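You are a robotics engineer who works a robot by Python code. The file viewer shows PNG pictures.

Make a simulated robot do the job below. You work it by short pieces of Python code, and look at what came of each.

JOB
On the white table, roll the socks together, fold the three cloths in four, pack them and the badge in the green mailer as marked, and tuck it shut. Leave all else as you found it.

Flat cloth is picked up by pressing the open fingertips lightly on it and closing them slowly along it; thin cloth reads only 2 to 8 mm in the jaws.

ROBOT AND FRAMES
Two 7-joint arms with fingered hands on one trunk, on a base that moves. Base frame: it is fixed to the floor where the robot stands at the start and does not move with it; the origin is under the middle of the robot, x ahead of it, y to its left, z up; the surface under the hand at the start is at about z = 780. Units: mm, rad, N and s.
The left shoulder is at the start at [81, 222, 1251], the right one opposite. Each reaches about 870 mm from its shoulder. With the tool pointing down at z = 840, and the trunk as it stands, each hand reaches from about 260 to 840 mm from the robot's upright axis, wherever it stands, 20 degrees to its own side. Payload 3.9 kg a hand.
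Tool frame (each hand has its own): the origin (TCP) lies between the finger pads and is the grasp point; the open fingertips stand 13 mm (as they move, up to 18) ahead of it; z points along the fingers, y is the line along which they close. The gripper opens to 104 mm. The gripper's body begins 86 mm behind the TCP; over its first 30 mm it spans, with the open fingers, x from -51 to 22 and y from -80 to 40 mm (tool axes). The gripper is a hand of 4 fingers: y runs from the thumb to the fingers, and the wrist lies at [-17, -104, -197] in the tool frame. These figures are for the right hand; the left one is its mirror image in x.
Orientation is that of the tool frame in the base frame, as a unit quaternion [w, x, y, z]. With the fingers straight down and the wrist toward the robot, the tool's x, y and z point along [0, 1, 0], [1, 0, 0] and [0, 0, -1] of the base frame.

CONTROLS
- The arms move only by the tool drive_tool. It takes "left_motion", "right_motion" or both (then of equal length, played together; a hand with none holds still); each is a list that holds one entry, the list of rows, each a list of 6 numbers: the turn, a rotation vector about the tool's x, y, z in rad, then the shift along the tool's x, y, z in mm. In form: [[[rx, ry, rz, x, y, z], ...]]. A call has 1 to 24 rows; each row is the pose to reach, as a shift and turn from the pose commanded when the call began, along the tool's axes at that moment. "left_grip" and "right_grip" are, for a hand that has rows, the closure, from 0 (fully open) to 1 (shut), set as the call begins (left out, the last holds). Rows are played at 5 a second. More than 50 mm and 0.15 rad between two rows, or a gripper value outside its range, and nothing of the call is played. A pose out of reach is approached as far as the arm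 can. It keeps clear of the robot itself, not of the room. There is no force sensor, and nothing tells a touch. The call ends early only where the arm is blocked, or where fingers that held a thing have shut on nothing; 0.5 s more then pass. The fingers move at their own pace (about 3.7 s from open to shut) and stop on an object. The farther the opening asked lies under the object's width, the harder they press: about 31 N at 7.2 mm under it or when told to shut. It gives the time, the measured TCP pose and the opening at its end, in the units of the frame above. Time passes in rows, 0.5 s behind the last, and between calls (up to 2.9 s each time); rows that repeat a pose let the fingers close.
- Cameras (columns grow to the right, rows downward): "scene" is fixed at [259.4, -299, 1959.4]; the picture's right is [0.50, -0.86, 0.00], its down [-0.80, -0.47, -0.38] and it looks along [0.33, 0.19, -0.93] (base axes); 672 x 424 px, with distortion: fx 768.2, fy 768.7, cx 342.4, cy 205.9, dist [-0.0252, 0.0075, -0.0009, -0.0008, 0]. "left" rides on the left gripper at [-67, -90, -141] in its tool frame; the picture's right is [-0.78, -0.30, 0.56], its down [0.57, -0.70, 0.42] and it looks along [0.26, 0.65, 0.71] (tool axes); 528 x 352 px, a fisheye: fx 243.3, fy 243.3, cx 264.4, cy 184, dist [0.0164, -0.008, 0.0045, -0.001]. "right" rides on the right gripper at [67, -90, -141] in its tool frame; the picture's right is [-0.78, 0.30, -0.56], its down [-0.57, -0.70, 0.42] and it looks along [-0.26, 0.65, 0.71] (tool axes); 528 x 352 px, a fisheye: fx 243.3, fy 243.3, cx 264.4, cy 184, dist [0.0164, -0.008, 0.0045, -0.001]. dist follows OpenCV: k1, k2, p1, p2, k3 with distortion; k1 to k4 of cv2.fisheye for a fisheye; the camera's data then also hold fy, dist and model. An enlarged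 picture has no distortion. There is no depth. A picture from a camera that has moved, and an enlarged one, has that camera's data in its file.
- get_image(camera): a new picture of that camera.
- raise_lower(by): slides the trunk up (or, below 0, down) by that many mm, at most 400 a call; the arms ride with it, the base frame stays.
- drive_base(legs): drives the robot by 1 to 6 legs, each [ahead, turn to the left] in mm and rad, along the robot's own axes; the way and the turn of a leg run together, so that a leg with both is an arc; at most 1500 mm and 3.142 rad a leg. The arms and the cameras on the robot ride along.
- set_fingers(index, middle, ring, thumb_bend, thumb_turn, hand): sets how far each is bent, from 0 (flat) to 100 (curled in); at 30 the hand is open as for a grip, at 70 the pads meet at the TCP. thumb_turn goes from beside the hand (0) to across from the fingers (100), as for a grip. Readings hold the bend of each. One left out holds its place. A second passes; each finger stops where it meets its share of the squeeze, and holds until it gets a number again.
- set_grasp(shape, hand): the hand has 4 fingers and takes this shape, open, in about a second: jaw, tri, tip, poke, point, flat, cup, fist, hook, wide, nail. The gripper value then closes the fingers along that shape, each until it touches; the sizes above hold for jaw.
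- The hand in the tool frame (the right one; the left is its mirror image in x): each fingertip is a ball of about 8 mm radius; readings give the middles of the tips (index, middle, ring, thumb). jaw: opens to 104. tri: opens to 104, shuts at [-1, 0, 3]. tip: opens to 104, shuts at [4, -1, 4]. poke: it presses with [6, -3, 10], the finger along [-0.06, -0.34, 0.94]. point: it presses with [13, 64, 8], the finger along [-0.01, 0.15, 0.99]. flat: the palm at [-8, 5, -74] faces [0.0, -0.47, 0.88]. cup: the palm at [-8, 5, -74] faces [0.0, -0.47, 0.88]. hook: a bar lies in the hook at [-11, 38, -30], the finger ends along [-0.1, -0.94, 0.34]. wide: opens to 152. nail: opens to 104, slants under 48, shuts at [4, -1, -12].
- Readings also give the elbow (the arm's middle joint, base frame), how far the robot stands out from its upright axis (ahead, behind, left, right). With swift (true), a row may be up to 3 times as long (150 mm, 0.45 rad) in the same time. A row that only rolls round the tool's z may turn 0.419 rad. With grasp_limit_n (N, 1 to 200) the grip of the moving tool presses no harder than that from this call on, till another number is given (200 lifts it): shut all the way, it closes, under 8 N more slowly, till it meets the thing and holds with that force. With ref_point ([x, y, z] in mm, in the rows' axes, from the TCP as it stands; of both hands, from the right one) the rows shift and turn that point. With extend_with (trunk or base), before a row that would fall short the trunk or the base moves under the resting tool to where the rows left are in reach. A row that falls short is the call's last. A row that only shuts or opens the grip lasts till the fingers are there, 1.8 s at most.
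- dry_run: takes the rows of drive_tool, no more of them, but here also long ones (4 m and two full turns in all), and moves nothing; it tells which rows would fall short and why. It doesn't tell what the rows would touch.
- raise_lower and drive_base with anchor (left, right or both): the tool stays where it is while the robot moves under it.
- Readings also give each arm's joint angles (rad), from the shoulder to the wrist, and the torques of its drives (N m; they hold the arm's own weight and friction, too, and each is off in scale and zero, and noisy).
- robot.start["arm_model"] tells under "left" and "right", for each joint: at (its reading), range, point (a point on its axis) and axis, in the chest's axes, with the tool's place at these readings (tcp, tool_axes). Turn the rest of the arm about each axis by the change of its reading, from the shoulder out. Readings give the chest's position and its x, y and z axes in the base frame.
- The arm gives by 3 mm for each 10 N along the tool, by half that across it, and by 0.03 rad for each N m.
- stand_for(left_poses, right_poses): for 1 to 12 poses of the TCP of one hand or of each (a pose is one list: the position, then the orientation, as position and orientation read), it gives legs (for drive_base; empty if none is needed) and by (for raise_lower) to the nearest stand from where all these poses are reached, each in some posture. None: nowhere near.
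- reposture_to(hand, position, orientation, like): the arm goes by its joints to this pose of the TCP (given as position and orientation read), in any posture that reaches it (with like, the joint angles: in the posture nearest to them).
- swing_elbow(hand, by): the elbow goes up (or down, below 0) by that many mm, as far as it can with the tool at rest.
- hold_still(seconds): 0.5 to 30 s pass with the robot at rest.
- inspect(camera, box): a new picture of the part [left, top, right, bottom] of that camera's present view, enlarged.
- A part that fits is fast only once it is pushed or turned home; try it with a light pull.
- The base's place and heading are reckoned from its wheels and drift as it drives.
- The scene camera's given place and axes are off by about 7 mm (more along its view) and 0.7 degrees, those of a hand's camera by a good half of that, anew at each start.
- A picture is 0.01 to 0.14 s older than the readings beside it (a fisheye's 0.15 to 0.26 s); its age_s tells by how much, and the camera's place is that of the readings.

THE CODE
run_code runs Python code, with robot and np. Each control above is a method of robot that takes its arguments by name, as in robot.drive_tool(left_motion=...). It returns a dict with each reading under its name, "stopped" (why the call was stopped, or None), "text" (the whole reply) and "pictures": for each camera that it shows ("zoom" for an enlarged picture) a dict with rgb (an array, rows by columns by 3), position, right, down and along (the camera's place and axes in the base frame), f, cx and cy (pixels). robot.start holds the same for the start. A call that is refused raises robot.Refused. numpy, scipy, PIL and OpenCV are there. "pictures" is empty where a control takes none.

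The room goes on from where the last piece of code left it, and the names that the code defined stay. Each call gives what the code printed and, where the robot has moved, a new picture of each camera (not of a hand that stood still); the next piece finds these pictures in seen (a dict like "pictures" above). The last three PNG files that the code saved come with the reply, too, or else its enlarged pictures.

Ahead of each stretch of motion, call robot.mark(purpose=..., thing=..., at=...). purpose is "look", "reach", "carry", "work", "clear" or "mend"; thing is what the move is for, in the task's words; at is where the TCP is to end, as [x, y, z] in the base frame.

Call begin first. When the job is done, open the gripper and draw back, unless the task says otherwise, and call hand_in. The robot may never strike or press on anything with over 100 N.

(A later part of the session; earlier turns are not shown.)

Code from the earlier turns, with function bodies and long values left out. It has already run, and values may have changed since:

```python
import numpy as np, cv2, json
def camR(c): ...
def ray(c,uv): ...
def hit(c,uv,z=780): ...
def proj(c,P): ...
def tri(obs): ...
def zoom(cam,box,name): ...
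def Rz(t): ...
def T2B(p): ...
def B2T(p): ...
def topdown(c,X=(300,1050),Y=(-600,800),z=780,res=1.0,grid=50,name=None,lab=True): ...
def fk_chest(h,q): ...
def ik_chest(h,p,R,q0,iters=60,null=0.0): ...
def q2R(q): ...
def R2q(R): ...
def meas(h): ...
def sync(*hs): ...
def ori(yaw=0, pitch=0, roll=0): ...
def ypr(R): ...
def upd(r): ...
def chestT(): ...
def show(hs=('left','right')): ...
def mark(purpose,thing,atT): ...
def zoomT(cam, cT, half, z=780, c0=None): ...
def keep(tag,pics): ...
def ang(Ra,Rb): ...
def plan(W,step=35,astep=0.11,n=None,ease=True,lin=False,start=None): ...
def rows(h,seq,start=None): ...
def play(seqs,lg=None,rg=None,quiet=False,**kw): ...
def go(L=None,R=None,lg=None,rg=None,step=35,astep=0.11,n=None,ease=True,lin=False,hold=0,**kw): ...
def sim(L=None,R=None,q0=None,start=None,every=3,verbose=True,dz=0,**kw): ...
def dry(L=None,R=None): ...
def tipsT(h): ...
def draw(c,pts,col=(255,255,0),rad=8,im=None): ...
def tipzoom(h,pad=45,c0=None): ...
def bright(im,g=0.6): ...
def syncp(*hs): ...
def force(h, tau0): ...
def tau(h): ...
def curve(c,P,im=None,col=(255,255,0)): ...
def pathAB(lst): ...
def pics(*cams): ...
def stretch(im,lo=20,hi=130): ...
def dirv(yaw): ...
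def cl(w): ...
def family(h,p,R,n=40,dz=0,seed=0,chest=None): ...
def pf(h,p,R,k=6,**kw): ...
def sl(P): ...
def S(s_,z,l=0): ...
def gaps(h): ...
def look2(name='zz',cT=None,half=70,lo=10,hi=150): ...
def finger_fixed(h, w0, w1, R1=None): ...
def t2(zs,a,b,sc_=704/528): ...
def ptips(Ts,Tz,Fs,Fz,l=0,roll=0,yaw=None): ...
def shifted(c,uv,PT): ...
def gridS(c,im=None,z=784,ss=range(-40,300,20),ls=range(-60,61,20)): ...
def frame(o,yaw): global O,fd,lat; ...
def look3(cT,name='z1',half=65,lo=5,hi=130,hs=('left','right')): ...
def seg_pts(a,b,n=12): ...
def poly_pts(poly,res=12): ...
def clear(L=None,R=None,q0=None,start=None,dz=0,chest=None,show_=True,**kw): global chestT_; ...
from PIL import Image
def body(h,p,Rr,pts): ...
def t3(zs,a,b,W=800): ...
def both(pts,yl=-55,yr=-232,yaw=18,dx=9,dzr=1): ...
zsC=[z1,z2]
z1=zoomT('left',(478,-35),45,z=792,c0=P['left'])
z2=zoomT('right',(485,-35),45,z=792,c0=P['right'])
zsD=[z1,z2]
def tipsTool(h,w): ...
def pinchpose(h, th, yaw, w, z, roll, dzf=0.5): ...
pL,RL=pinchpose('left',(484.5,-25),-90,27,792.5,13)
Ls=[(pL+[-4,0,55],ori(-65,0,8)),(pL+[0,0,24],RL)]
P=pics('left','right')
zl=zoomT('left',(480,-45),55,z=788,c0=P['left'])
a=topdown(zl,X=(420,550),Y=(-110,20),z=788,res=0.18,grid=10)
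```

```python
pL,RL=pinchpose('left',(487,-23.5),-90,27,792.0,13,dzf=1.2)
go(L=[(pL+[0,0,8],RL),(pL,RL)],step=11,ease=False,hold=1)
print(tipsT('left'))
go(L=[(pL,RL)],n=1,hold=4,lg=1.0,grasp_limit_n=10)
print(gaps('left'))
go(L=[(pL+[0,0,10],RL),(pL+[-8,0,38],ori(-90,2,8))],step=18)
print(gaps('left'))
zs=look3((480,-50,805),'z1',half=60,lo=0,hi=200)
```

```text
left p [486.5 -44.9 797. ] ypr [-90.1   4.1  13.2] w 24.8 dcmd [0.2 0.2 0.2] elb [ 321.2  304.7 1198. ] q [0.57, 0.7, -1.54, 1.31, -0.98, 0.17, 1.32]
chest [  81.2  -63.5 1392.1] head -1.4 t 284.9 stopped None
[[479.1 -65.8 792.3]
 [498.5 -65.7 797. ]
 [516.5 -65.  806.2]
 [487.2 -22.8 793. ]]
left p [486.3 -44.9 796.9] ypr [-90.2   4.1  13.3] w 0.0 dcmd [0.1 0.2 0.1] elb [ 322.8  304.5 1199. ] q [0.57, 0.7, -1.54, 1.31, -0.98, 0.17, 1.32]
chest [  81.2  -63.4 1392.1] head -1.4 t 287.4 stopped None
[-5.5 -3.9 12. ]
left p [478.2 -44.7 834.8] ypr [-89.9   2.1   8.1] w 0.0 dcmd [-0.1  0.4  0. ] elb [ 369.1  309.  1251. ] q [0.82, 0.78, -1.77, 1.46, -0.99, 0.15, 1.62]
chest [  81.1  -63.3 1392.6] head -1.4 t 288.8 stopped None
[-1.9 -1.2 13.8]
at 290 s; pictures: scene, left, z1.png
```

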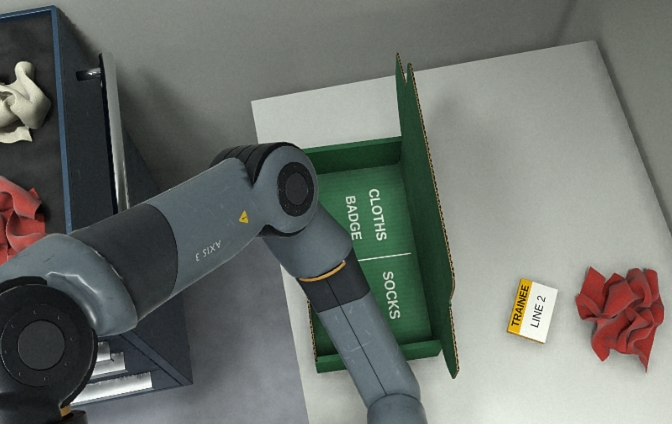

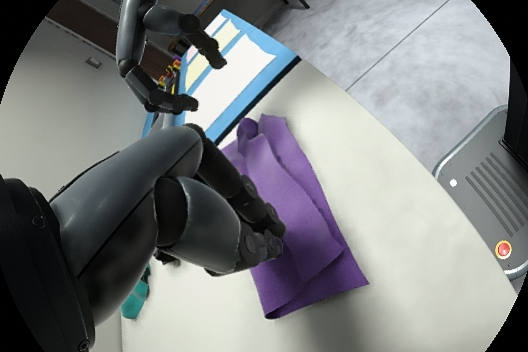

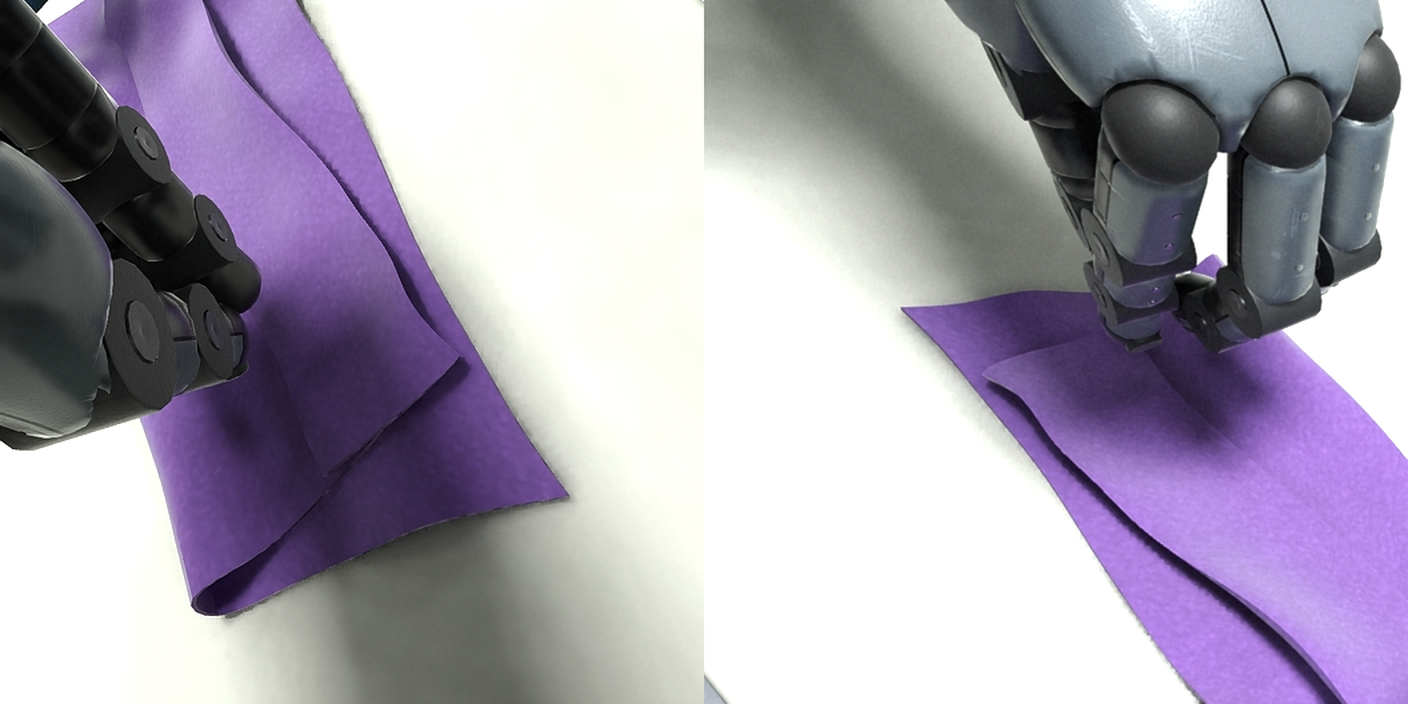

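```python
pL,RL=pinchpose('left',(486,-23.5),-90,30,788.6,11,dzf=1.2)
go(L=[(pL+[0,0,20],RL),(pL+[0,0,7],RL),(pL,RL)],lg=cl(31),step=8,ease=False,hold=1)
print(tipsT('left'))
```

```text
left p [485.5 -46.5 795.9] ypr [-89.8   3.5  10.9] w 30.7 dcmd [0.1 0.2 2.6] elb [ 331.4  299.7 1203. ] q [0.61, 0.69, -1.58, 1.29, -0.97, 0.19, 1.38]
chest [  80.6  -63.3 1392.6] head -1.4 t 293.5 stopped None
[[476.9 -70.  791.4]
 [497.2 -68.3 795.1]
 [515.5 -68.9 802.2]
 [485.4 -22.3 791.7]]
at 294 s; pictures: scene, left
```

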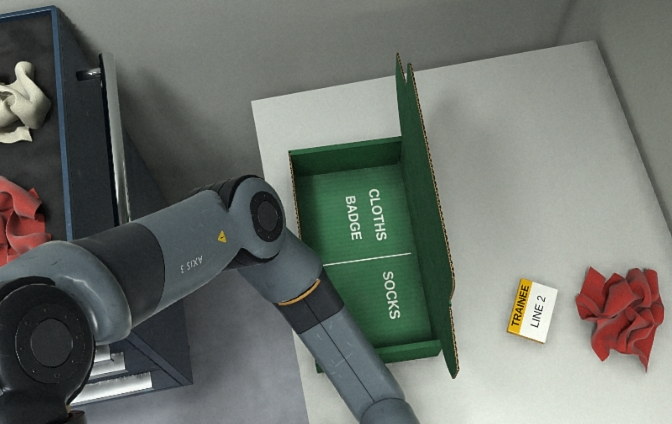

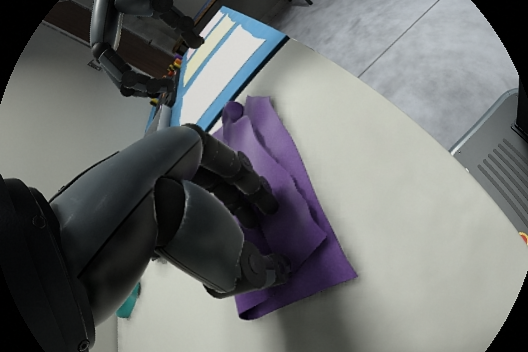

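```python
pL=pL+[0,0,0.7]
go(L=[(pL,RL)],n=1,hold=4,lg=1.0,grasp_limit_n=10)
print(gaps('left'))
go(L=[(pL+[0,0,10],RL),(pL+[-8,0,38],ori(-90,2,8))],step=18)
print(gaps('left'))
zs=look3((480,-50,805),'z1',half=60,lo=0,hi=200)
```

```text
left p [485.7 -46.8 796.3] ypr [-90.    3.7  10.9] w 0.0 dcmd [ 0.3 -0.2  2.3] elb [ 330.2  299.5 1201.9] q [0.61, 0.69, -1.57, 1.29, -0.97, 0.2, 1.37]
chest [  80.7  -63.3 1392.6] head -1.4 t 296.5 stopped None
[-0.6  0.8 15.4]
left p [477.7 -46.7 832.4] ypr [-89.8   1.9   8.1] w 0.0 dcmd [ 0.3 -0.   0.4] elb [ 368.6  307.1 1248. ] q [0.82, 0.77, -1.75, 1.44, -1.07, 0.16, 1.7]
chest [  81.1  -63.2 1391.6] head -1.4 t 298.1 stopped None
[-0.9 -4.8 13.6]
at 298 s; pictures: scene, left, z1.png
```

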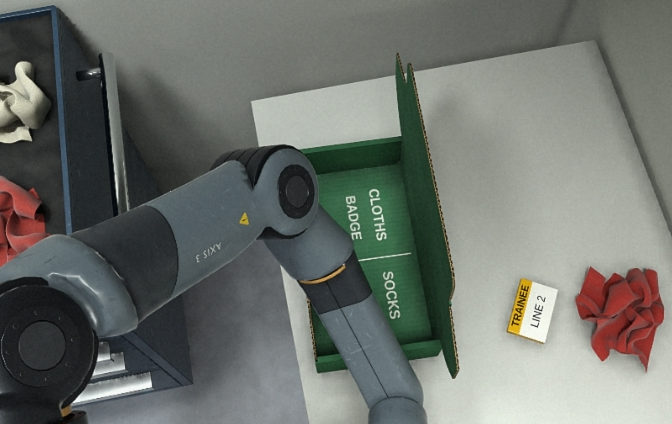

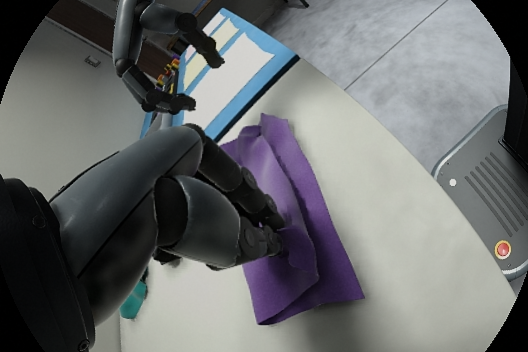

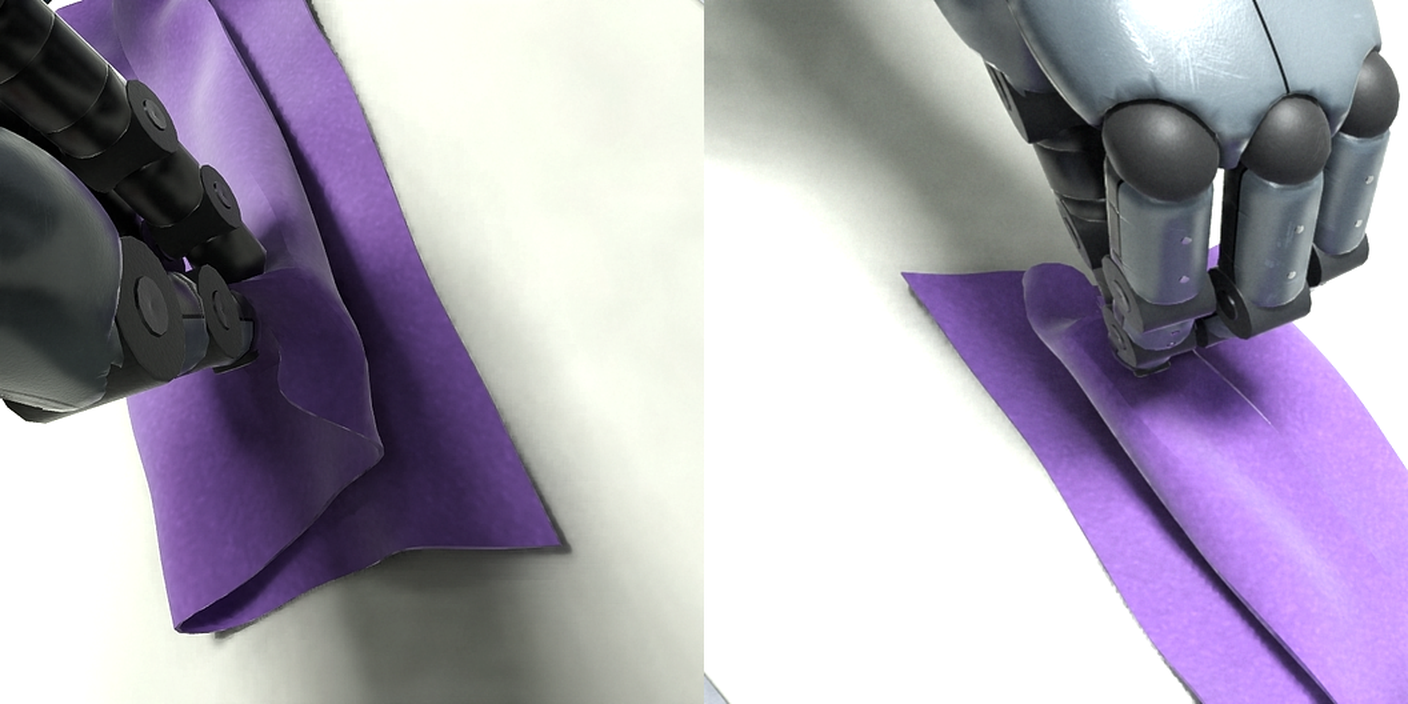

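```python
go(L=[((470,-46,880),ori(-88,0,4))],step=18)
print(gaps('left'))
zs=look3((480,-70,830),'z1',half=75,lo=0,hi=200)
```

```text
left p [470.  -46.8 880.1] ypr [-88.    0.1   4.2] w 0.0 dcmd [-0.  -0.8  0.1] elb [ 407.2  302.1 1310. ] q [1.09, 0.82, -1.96, 1.61, -1.05, 0.12, 1.96]
chest [  81.1  -63.3 1391.7] head -1.4 t 299.8 stopped None
[-0.9 -4.8 13.6]
at 300 s; pictures: scene, left, z1.png
```

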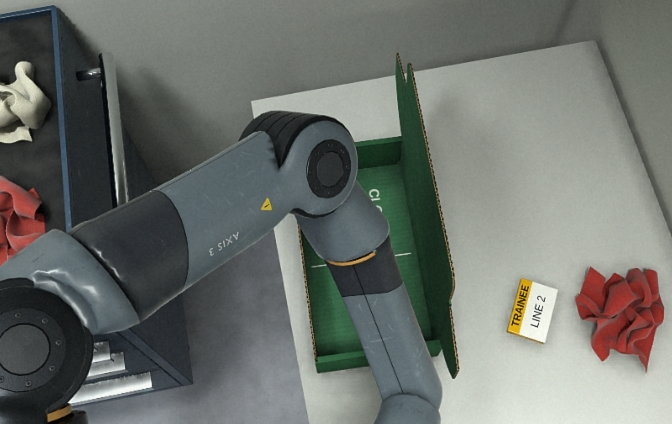

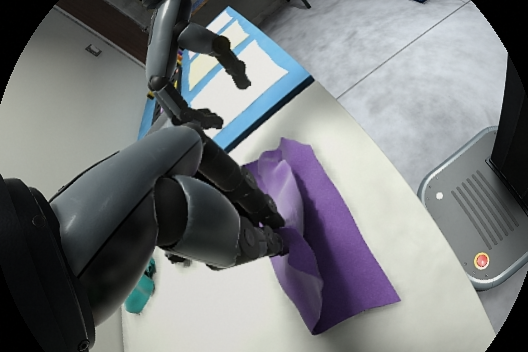

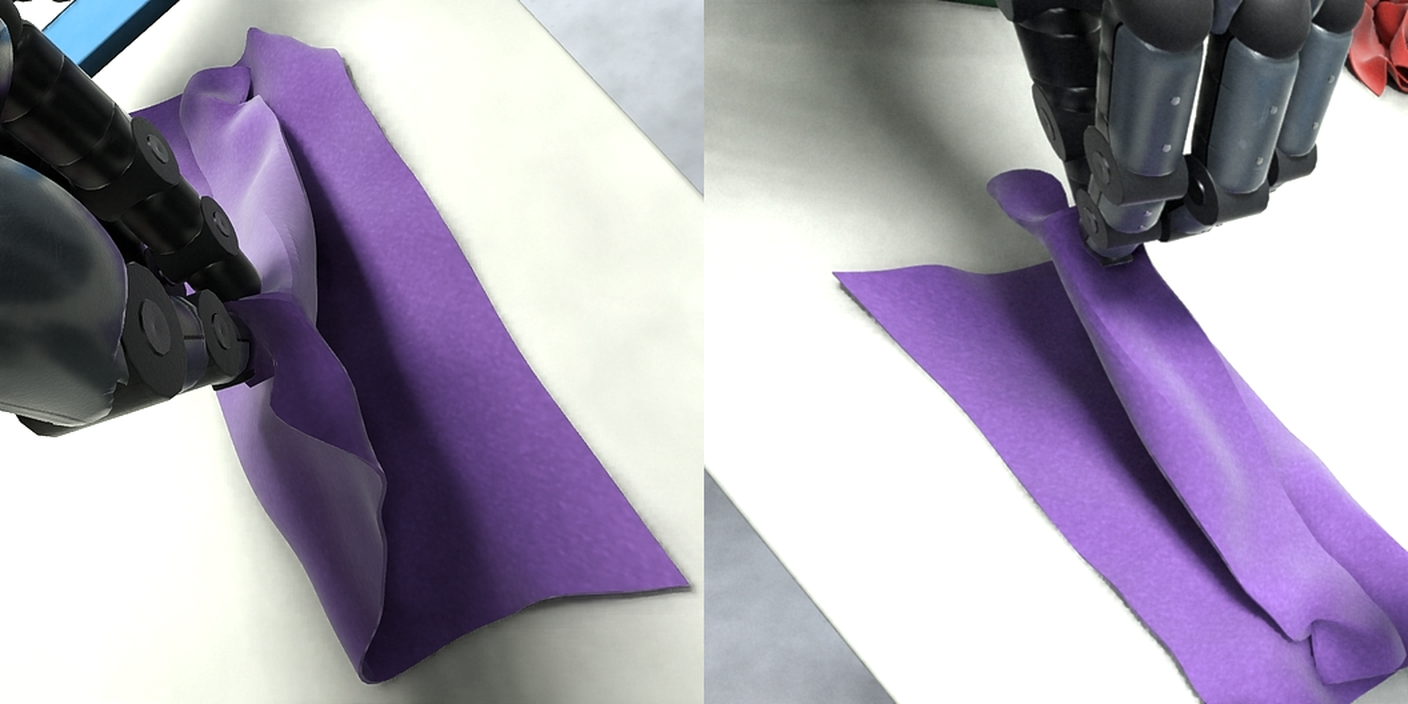

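```python
Rs=[((488,-228,850),ori(80,0,-8))]
clear(R=Rs)
mark('mend','purple cloth',(490,-225,797))
go(R=Rs,rg=cl(31),step=25,astep=0.13)
P=pics('left','right')
zr=zoomT('right',(485,-225),55,z=792,c0=P['right']); zl=zoomT('left',(485,-225),45,z=792,c0=P['left'])
Image.fromarray(np.hstack([bright(zl['rgb'],0.7),bright(zr['rgb'],0.7)])).resize((1600,800),Image.LANCZOS).save('z1.png'); zsC=[zl,zr]
a=topdown(zr,X=(420,560),Y=(-290,-150),z=792,res=0.18,grid=10)
Image.fromarray(stretch(a,0,190)).save('td.png'); print(tipsT('right'))
```

```text
right n 11 ikerr 0.0 margin 0.47 (4, 0) {'lid': (321, 'fing', 7), 'walls': (377, 'fing', 9), 'cab': (587, 'cam', 0)} q [0.6, 1.11, -1.51, 1.88, 1.0, -0.27, -0.46] elb [ 277.9 -523.8 1277.3]
arms (86, 'fing', 'fing', 8)
right p [ 488.7 -227.8  850.8] ypr [80.2 -0.2 -8. ] w 30.9 dcmd [0.7 0.2 0.8] elb [ 278.9 -524.3 1277.9] q [0.6, 1.11, -1.51, 1.88, 1.01, -0.27, -0.47]
chest [  81.3  -63.2 1391.7] head -1.4 t 302.3 stopped None
[[ 484.9 -204.9  845.4]
 [ 503.4 -207.9  848.8]
 [ 524.  -211.2  855.4]
 [ 485.4 -251.4  847.9]]
at 302 s; pictures: scene, right, z1.png, td.png
```

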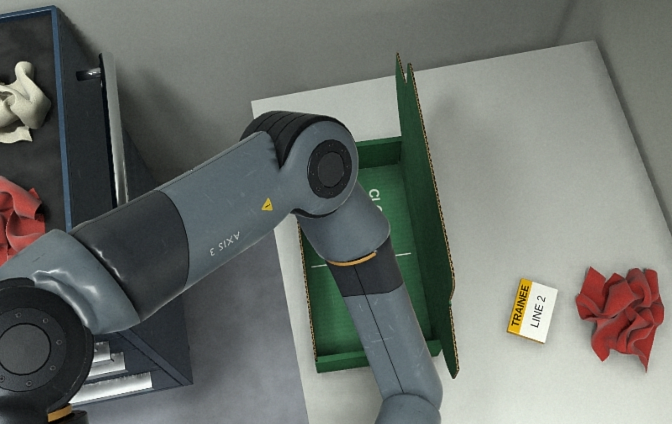

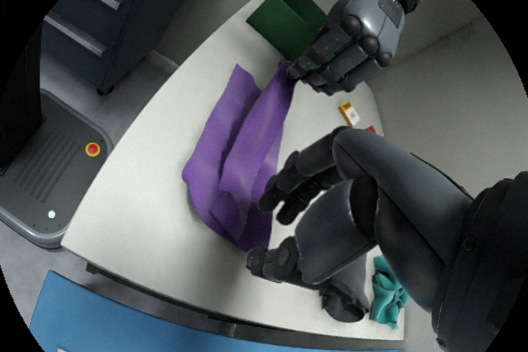

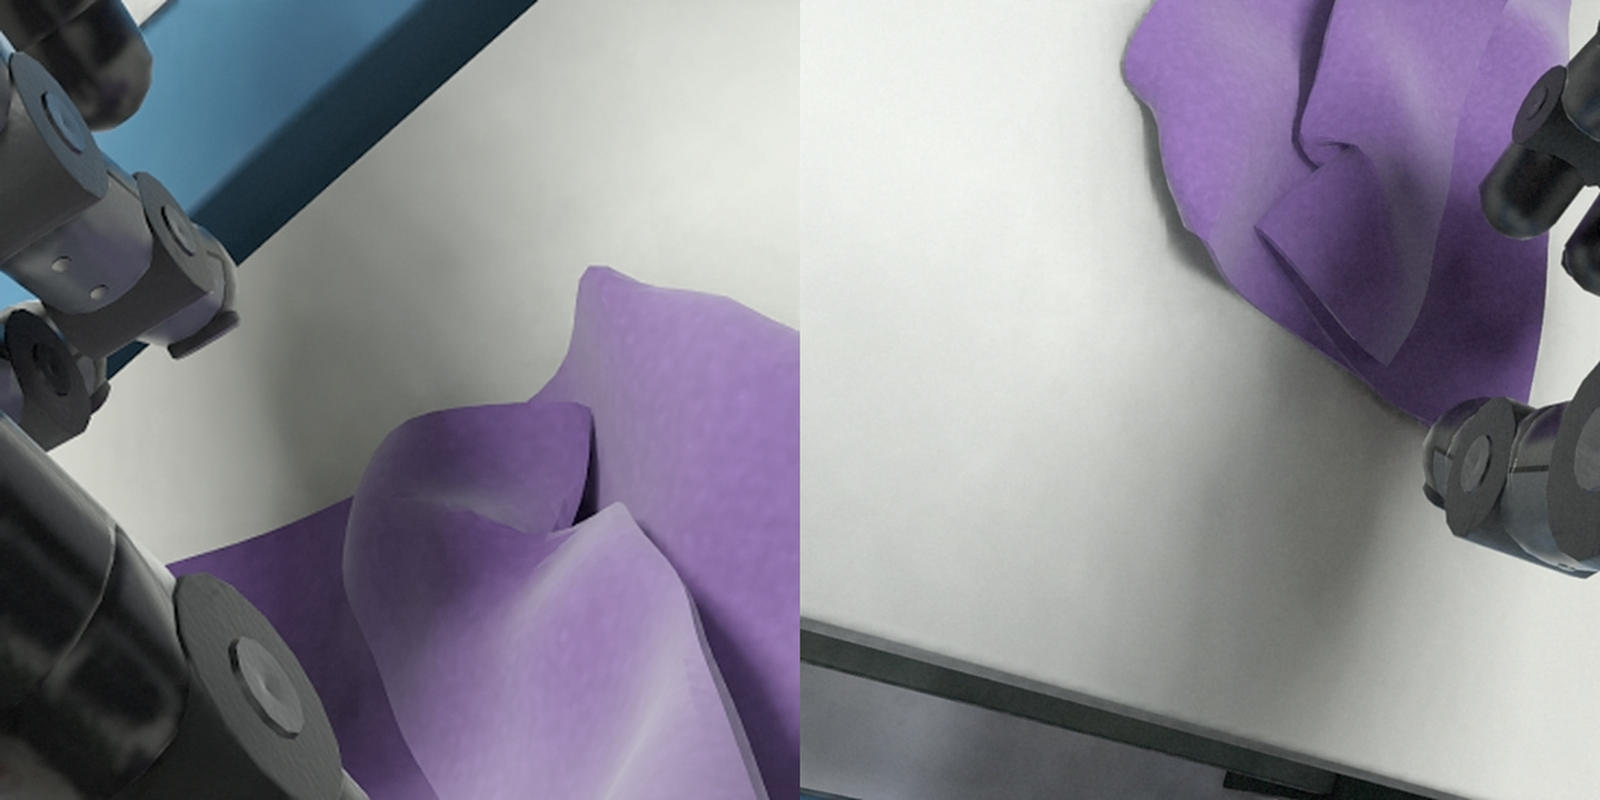

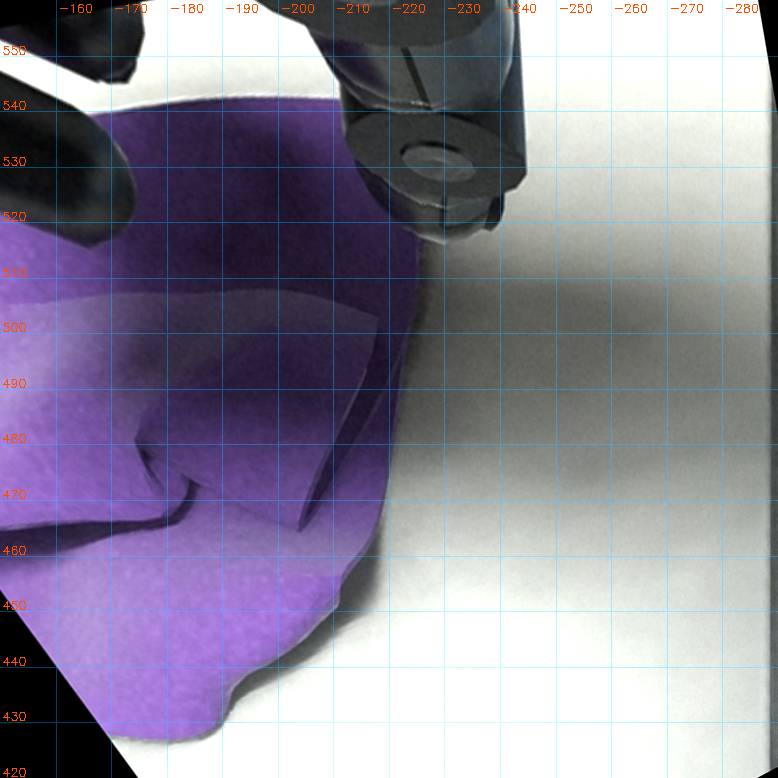

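```python
print(t3(zsC,(395,430),(1388,365)),t3(zsC,(590,405),(1257,228)))
pR,RR=pinchpose('right',(491,-215),79,31,789.5,-11,dzf=1.0)
print(pR,ypr(RR),tipsTool('right',31)@RR.T+pR)
go(R=[(pR+[-2,-2,34],RR),(pR+[0,0,9],RR),(pR,RR)],step=15,hold=1)
print(tipsT('right'))
zs=look3((490,-200,795),'z1',half=45,lo=0,hi=200)
```

```text
(array([ 492.3, -219.2,  793.3]), [8.7, 8.7]) (array([ 462.7, -201.5,  786.6]), [4.5, 4.5])
[ 494.9 -191.6  794.1] [ 79.    3.4 -11. ] [[ 491.4 -167.2  790.5]
 [ 511.3 -170.8  793.5]
 [ 530.  -175.9  801.2]
 [ 491.  -215.   789.5]]
right p [ 495.6 -190.7  797.9] ypr [ 79.3   3.3 -11.2] w 31.4 dcmd [0.7 1.  3.8] elb [ 270.  -489.9 1219.9] q [0.48, 0.9, -1.45, 1.66, 0.85, -0.18, -0.44]
chest [  80.4  -63.2 1391.8] head -1.4 t 304.4 stopped None
[[ 492.5 -167.5  793.5]
 [ 510.7 -171.   797.8]
 [ 530.8 -174.9  805.6]
 [ 491.4 -213.   794. ]]
at 304 s; pictures: scene, right, z1.png
```

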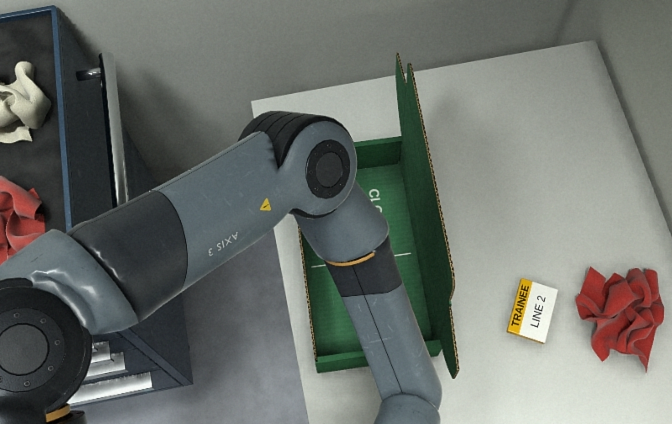

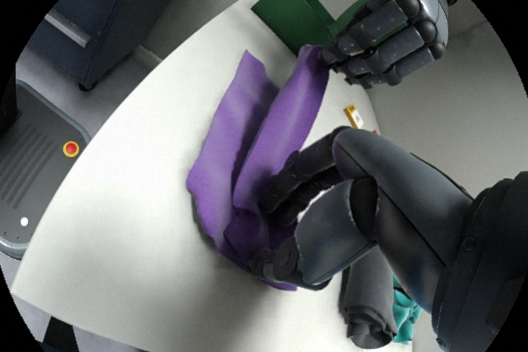

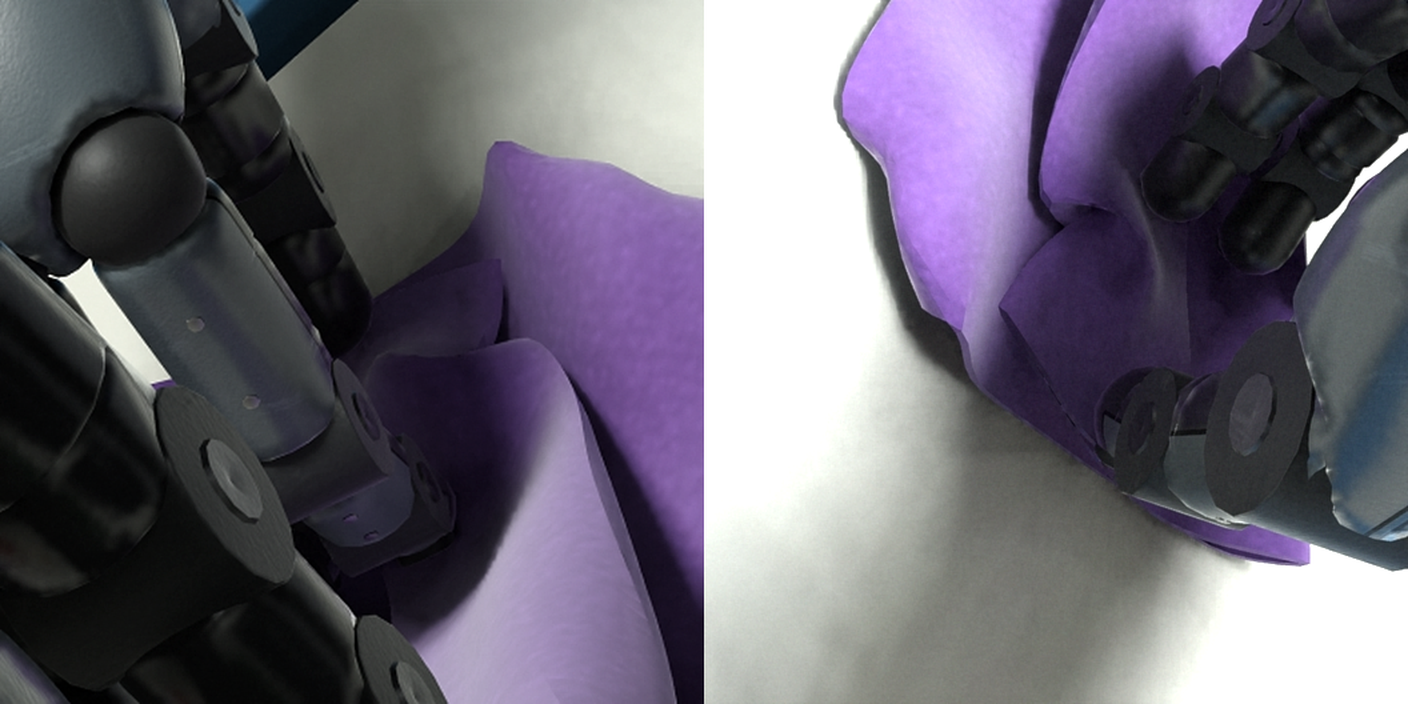

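```python
pR=pR+[0,0,1.8]
go(R=[(pR,RR)],n=1,hold=4,rg=1.0,grasp_limit_n=10)
print(gaps('right'))
go(R=[(pR+[0,0,10],RR),(pR+[-4,-8,45],ori(80,2,-8))],step=18)
print(gaps('right'))
zs=look3((490,-190,815),'z1',half=55,lo=0,hi=200)
```

```text
right p [ 496.  -190.4  798.7] ypr [ 79.3   3.6 -11.2] w 0.0 dcmd [1.1 1.3 2.8] elb [ 270.9 -490.6 1220.9] q [0.48, 0.9, -1.45, 1.66, 0.85, -0.18, -0.44]
chest [  81.   -63.2 1391.7] head -1.4 t 305.9 stopped None
[ 2.6 -1.3 17. ]
right p [ 491.2 -199.4  842. ] ypr [80.1  1.9 -8.1] w 0.0 dcmd [0.3 0.2 1.1] elb [ 281.6 -512.  1258. ] q [0.58, 1.03, -1.49, 1.84, 0.94, -0.26, -0.42]
chest [  80.9  -63.4 1391.7] head -1.4 t 307.3 stopped None
[-3.1 -1.9 15.7]
at 308 s; pictures: scene, right, z1.png
```

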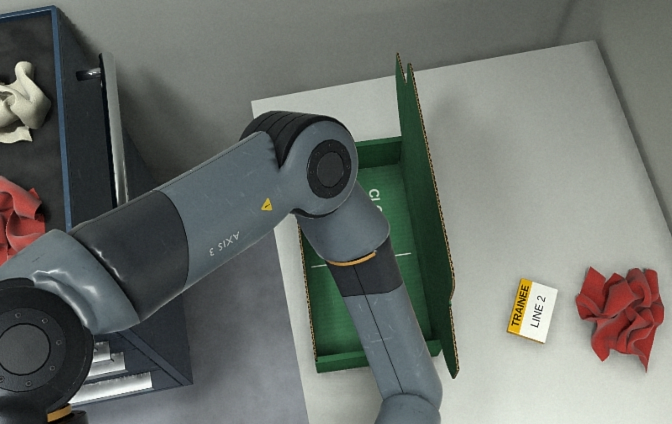

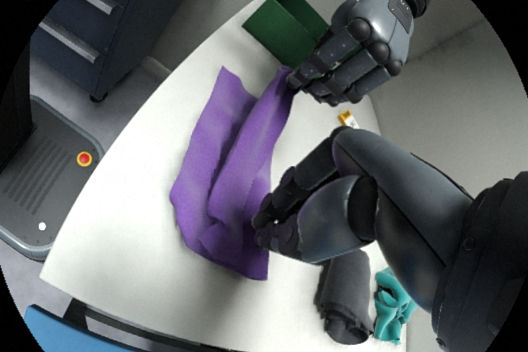

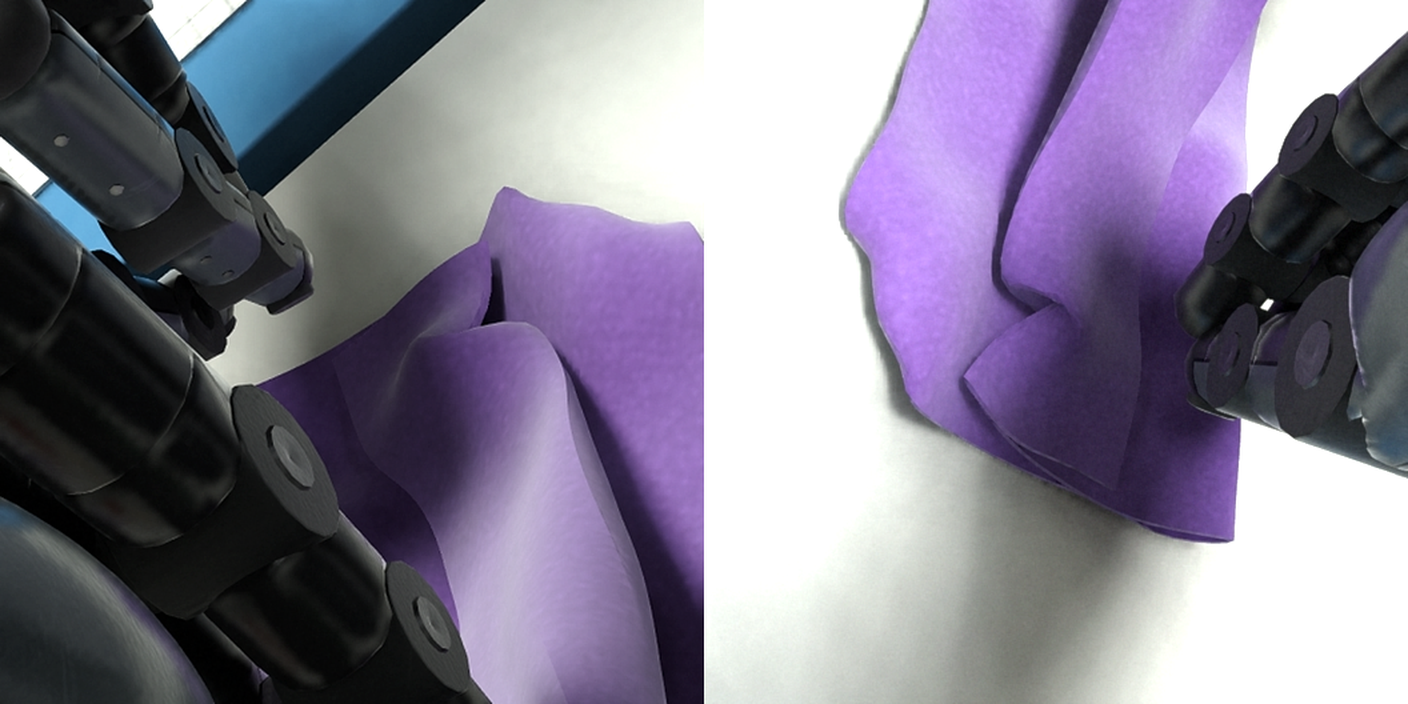

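```python
P=pics('left','right')
zr=zoomT('right',(490,-190),55,z=790,c0=P['right'])
a=topdown(zr,X=(430,550),Y=(-250,-130),z=790,res=0.16,grid=10)
Image.fromarray(stretch(a,0,190)).save('td.png'); print(tipsT('right'))
```

```text
[[ 485.7 -193.4  837.2]
 [ 503.4 -197.7  839.5]
 [ 521.5 -200.2  847. ]
 [ 491.3 -204.9  838.9]]
at 309 s; pictures: td.png
```

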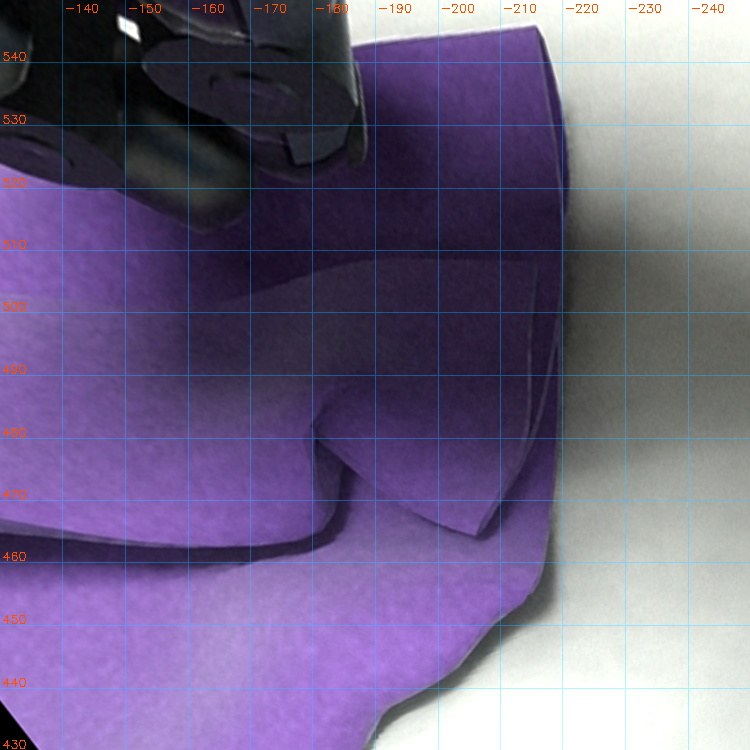

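```python
pR,RR=pinchpose('right',(499,-208),87,35,791.0,-9,dzf=1.0)
print(pR,ypr(RR),tipsTool('right',35)@RR.T+pR)
pl=np.array([474,-60,862.])
go(R=[(pR+[-1,-2,24],RR),(pR+[0,0,8],RR),(pR,RR)],L=[(pl+[-2,7,9],None),(pl+[0,2,2],None),(pl,None)],rg=cl(35),step=8,hold=1)
print(tipsT('right'))
go(R=[(pR,RR)],n=1,hold=5,rg=1.0,grasp_limit_n=10)
print(gaps('right'))
go(R=[(pR+[0,0,10],RR),(pR+[-6,-8,42],ori(85,2,-7))],step=18)
print(gaps('right'))
zs=look3((490,-190,815),'z1',half=55,lo=0,hi=200)
```

```text
[ 499.8 -182.3  795.4] [87.   2.8 -9. ] [[ 492.9 -156.6  792. ]
 [ 513.2 -157.4  794.3]
 [ 532.7 -159.7  801.3]
 [ 499.  -208.   791. ]]
left p [474.  -59.5 862.9] ypr [-87.9   0.1   4.2] w 0.0 dcmd [-0.   0.5  0.9] elb [ 407.4  288.5 1291.7] q [1.04, 0.75, -1.94, 1.52, -1.04, 0.13, 1.94]
right p [ 501.8 -182.6  798.4] ypr [87.2  2.7 -9.1] w 34.2 dcmd [ 2.  -0.3  3. ] elb [ 351.7 -464.4 1271.1] q [0.87, 0.86, -1.86, 1.63, 1.4, -0.04, -0.74]
chest [  80.2  -63.  1391.8] head -1.4 t 312.4 stopped None
[[ 494.9 -157.7  794.5]
 [ 514.4 -158.4  797.6]
 [ 534.1 -159.7  803.3]
 [ 501.2 -207.2  794.3]]
right p [ 501.6 -182.6  798.9] ypr [87.2  2.9 -9.3] w 0.0 dcmd [ 1.7 -0.3  3.5] elb [ 353.  -464.3 1272. ] q [0.88, 0.86, -1.86, 1.63, 1.4, -0.04, -0.74]
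chest [  80.3  -63.3 1391.8] head -1.4 t 315.4 stopped None
[-0.2  2.3 14. ]
right p [ 494.2 -190.3  838.4] ypr [85.2  2.3 -7.3] w 0.0 dcmd [0.4 0.  1. ] elb [ 322.5 -497.1 1279.8] q [0.78, 1.0, -1.69, 1.8, 1.2, -0.19, -0.58]
chest [  81.3  -63.2 1391.7] head -1.4 t 316.6 stopped None
[-0.6  0.5 13.8]
at 317 s; pictures: scene, right, left, z1.png
```

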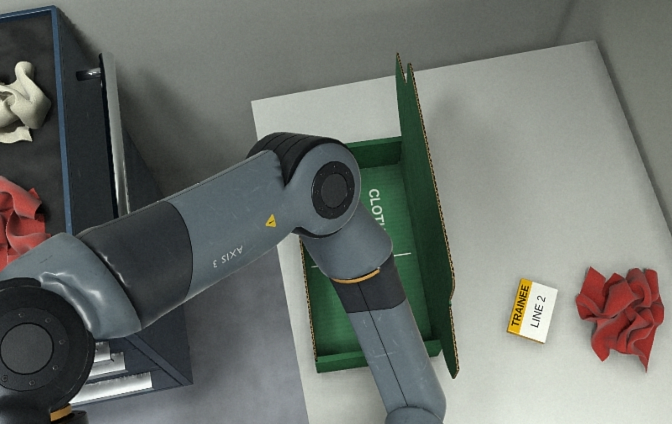

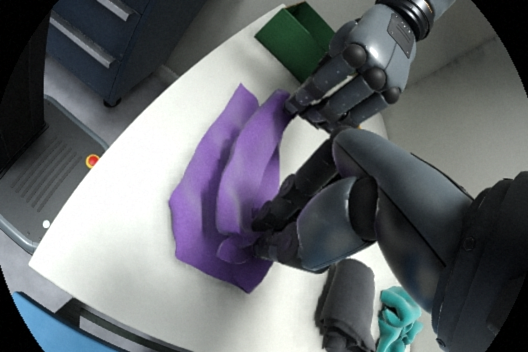

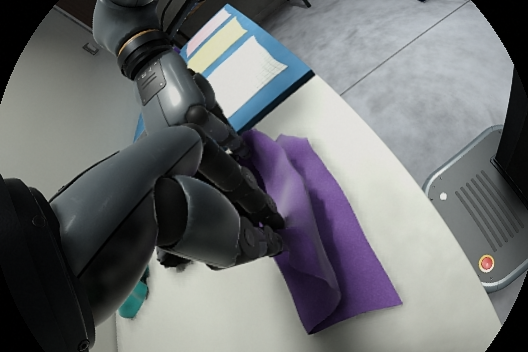

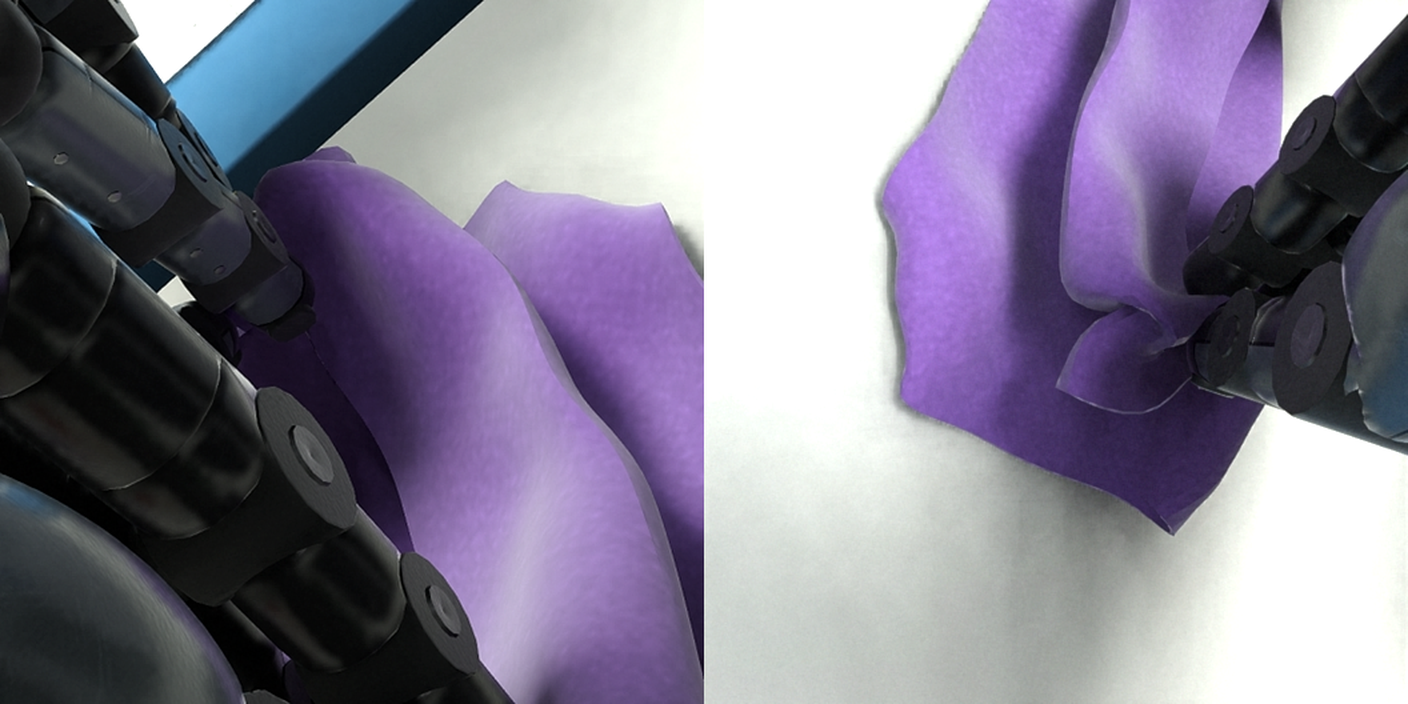

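```python
Ls=[((486,-42,900),ori(-85,0,3)),((495,-34,950),ori(-80,0,0))]; Rs=[((497,-198,895),ori(82,0,-3)),((504,-204,952),ori(78,0,0))]
clear(L=Ls,R=Rs)
mark('work','purple cloth',Ls[-1][0])
go(L=Ls,R=Rs,step=22)
zs=look3((490,-120,870),'z1',half=110,lo=0,hi=200)
```

```text
left n 5 ikerr 0.2 margin 0.54 (3, 4) {'lid': (51, 'fore1', 0), 'walls': (189, 'wrist', 0), 'cab': (380, 'elbow', 0)} q [1.29, 0.94, -2.03, 1.75, -0.98, 0.15, 2.15] elb [ 414.2  316.8 1373.3]
right n 5 ikerr 0.0 margin 0.42 (4, 4) {'lid': (286, 'fing', 0), 'walls': (345, 'fing', 0), 'cab': (619, 'fing', 0)} q [0.94, 1.24, -1.6, 2.09, 1.37, -0.4, -0.42] elb [ 313.7 -529.5 1353.1]
arms (44, 'fing', 'fing', 0)
left p [495.4 -35.9 951.7] ypr [-80.1   0.   -0.1] w 0.0 dcmd [ 0.4 -1.9  1.7] elb [ 415.6  314.6 1375.9] q [1.3, 0.94, -2.04, 1.75, -0.96, 0.14, 2.14]
right p [ 503.4 -201.3  953.7] ypr [78.   0.3  0. ] w 0.0 dcmd [-0.6  2.7  1.7] elb [ 312.5 -529.9 1352.2] q [0.93, 1.24, -1.59, 2.1, 1.36, -0.4, -0.41]
chest [  81.3  -63.1 1391.7] head -1.4 t 318.5 stopped None
at 319 s; pictures: scene, right, left, z1.png
```

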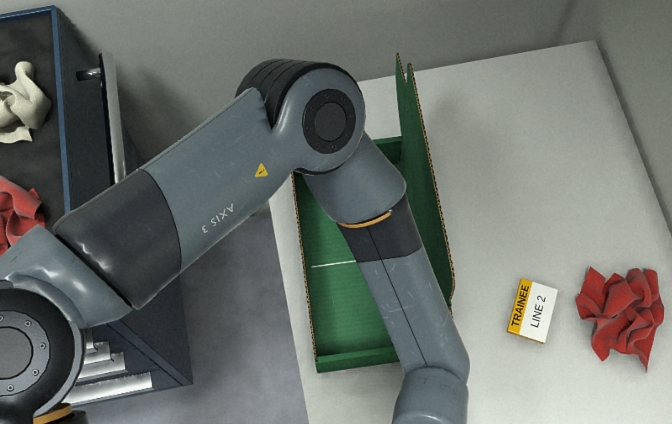

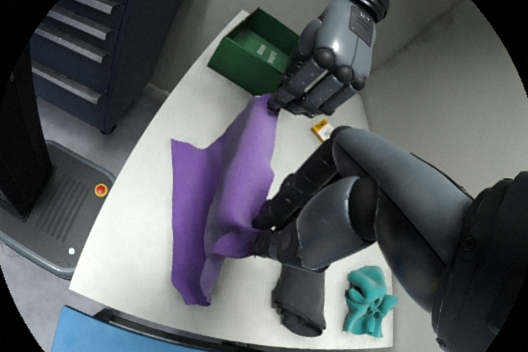

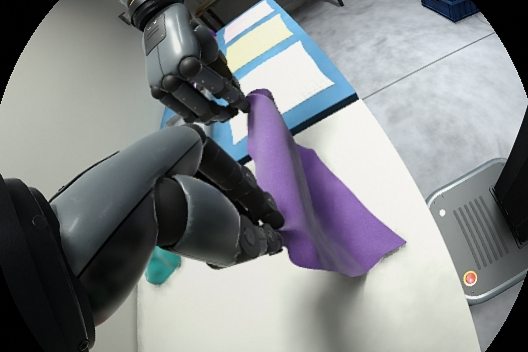

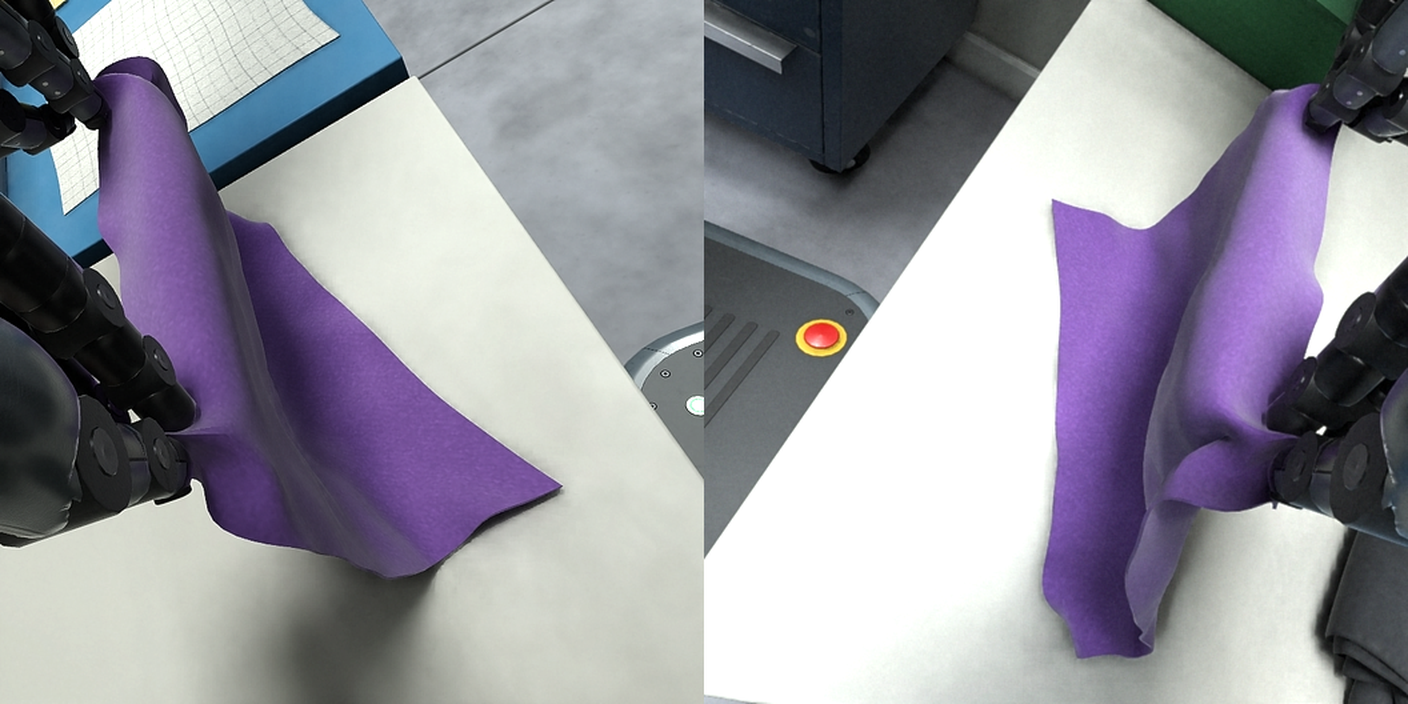

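```python
def both2(pts,yl=-46,yr=-210,yawl=-80,yawr=78,dx=8,dzr=2):
    Ls=[((x,yl,z),ori(yawl,0,0)) for x,z in pts]; Rs=[((x+dx,yr,z+dzr),ori(yawr,0,0)) for x,z in pts]
    return Ls,Rs
Ls,Rs=both2([(512,1015),(550,1046),(606,1046)])
q=clear(L=Ls,R=Rs,step=28)
L2,R2=both2([(585,1016),(556,1001),(526,976),(493,941),(463,906)])
clear(L=L2,R=R2,q0=q,start={'left':(np.array(Ls[-1][0],float),Ls[-1][1]),'right':(np.array(Rs[-1][0],float),Rs[-1][1])},step=20)
mark('work','purple cloth',Ls[-1][0])
go(L=Ls,R=Rs,step=26)
zs=look3((580,-130,880),'z1',half=125,lo=0,hi=220)
```

```text
left n 8 ikerr 0.0 margin 0.49 (3, 1) {'lid': (92, 'fore2', 0), 'walls': (224, 'thumb', 0), 'cab': (432, 'upper', 0)} q [1.42, 0.94, -1.87, 1.55, -0.76, 0.47, 2.05] elb [ 425.8  302.4 1408.3]
right n 8 ikerr 0.0 margin 0.34 (4, 2) {'lid': (289, 'fing', 0), 'walls': (386, 'fing', 0), 'cab': (645, 'fing', 0)} q [1.13, 1.18, -1.4, 1.86, 1.86, -0.69, -0.71] elb [ 348.6 -508.7 1383.9]
arms (64, 'fing', 'fing', 7)
left n 12 ikerr 0.1 margin 0.44 (3, 11) {'lid': (74, 'fore1', 11), 'walls': (199, 'thumb', 11), 'cab': (406, 'cam', 11)} q [1.25, 0.83, -2.12, 1.72, -0.96, 0.01, 2.14] elb [ 423.5  295.2 1349.5]
right n 12 ikerr 0.2 margin 0.44 (4, 8) {'lid': (291, 'fing', 5), 'walls': (371, 'fing', 11), 'cab': (626, 'fing', 11)} q [0.83, 1.21, -1.65, 2.06, 1.17, -0.32, -0.34] elb [ 301.3 -531.3 1329.8]
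arms (64, 'fing', 'fing', 11)
left p [ 605.8  -46.8 1047. ] ypr [-80.1  -0.   -0.3] w 0.0 dcmd [-0.2 -0.8  1. ] elb [ 426.2  301.3 1411.2] q [1.43, 0.93, -1.89, 1.56, -0.74, 0.46, 2.04]
right p [ 613.4 -208.1 1049.5] ypr [78.   0.2  0.1] w 0.0 dcmd [-0.6  1.9  1.5] elb [ 348.7 -508.5 1385. ] q [1.14, 1.18, -1.41, 1.86, 1.87, -0.69, -0.71]
chest [  81.6  -63.2 1391.5] head -1.4 t 321.2 stopped None
at 322 s; pictures: scene, right, left, z1.png
```

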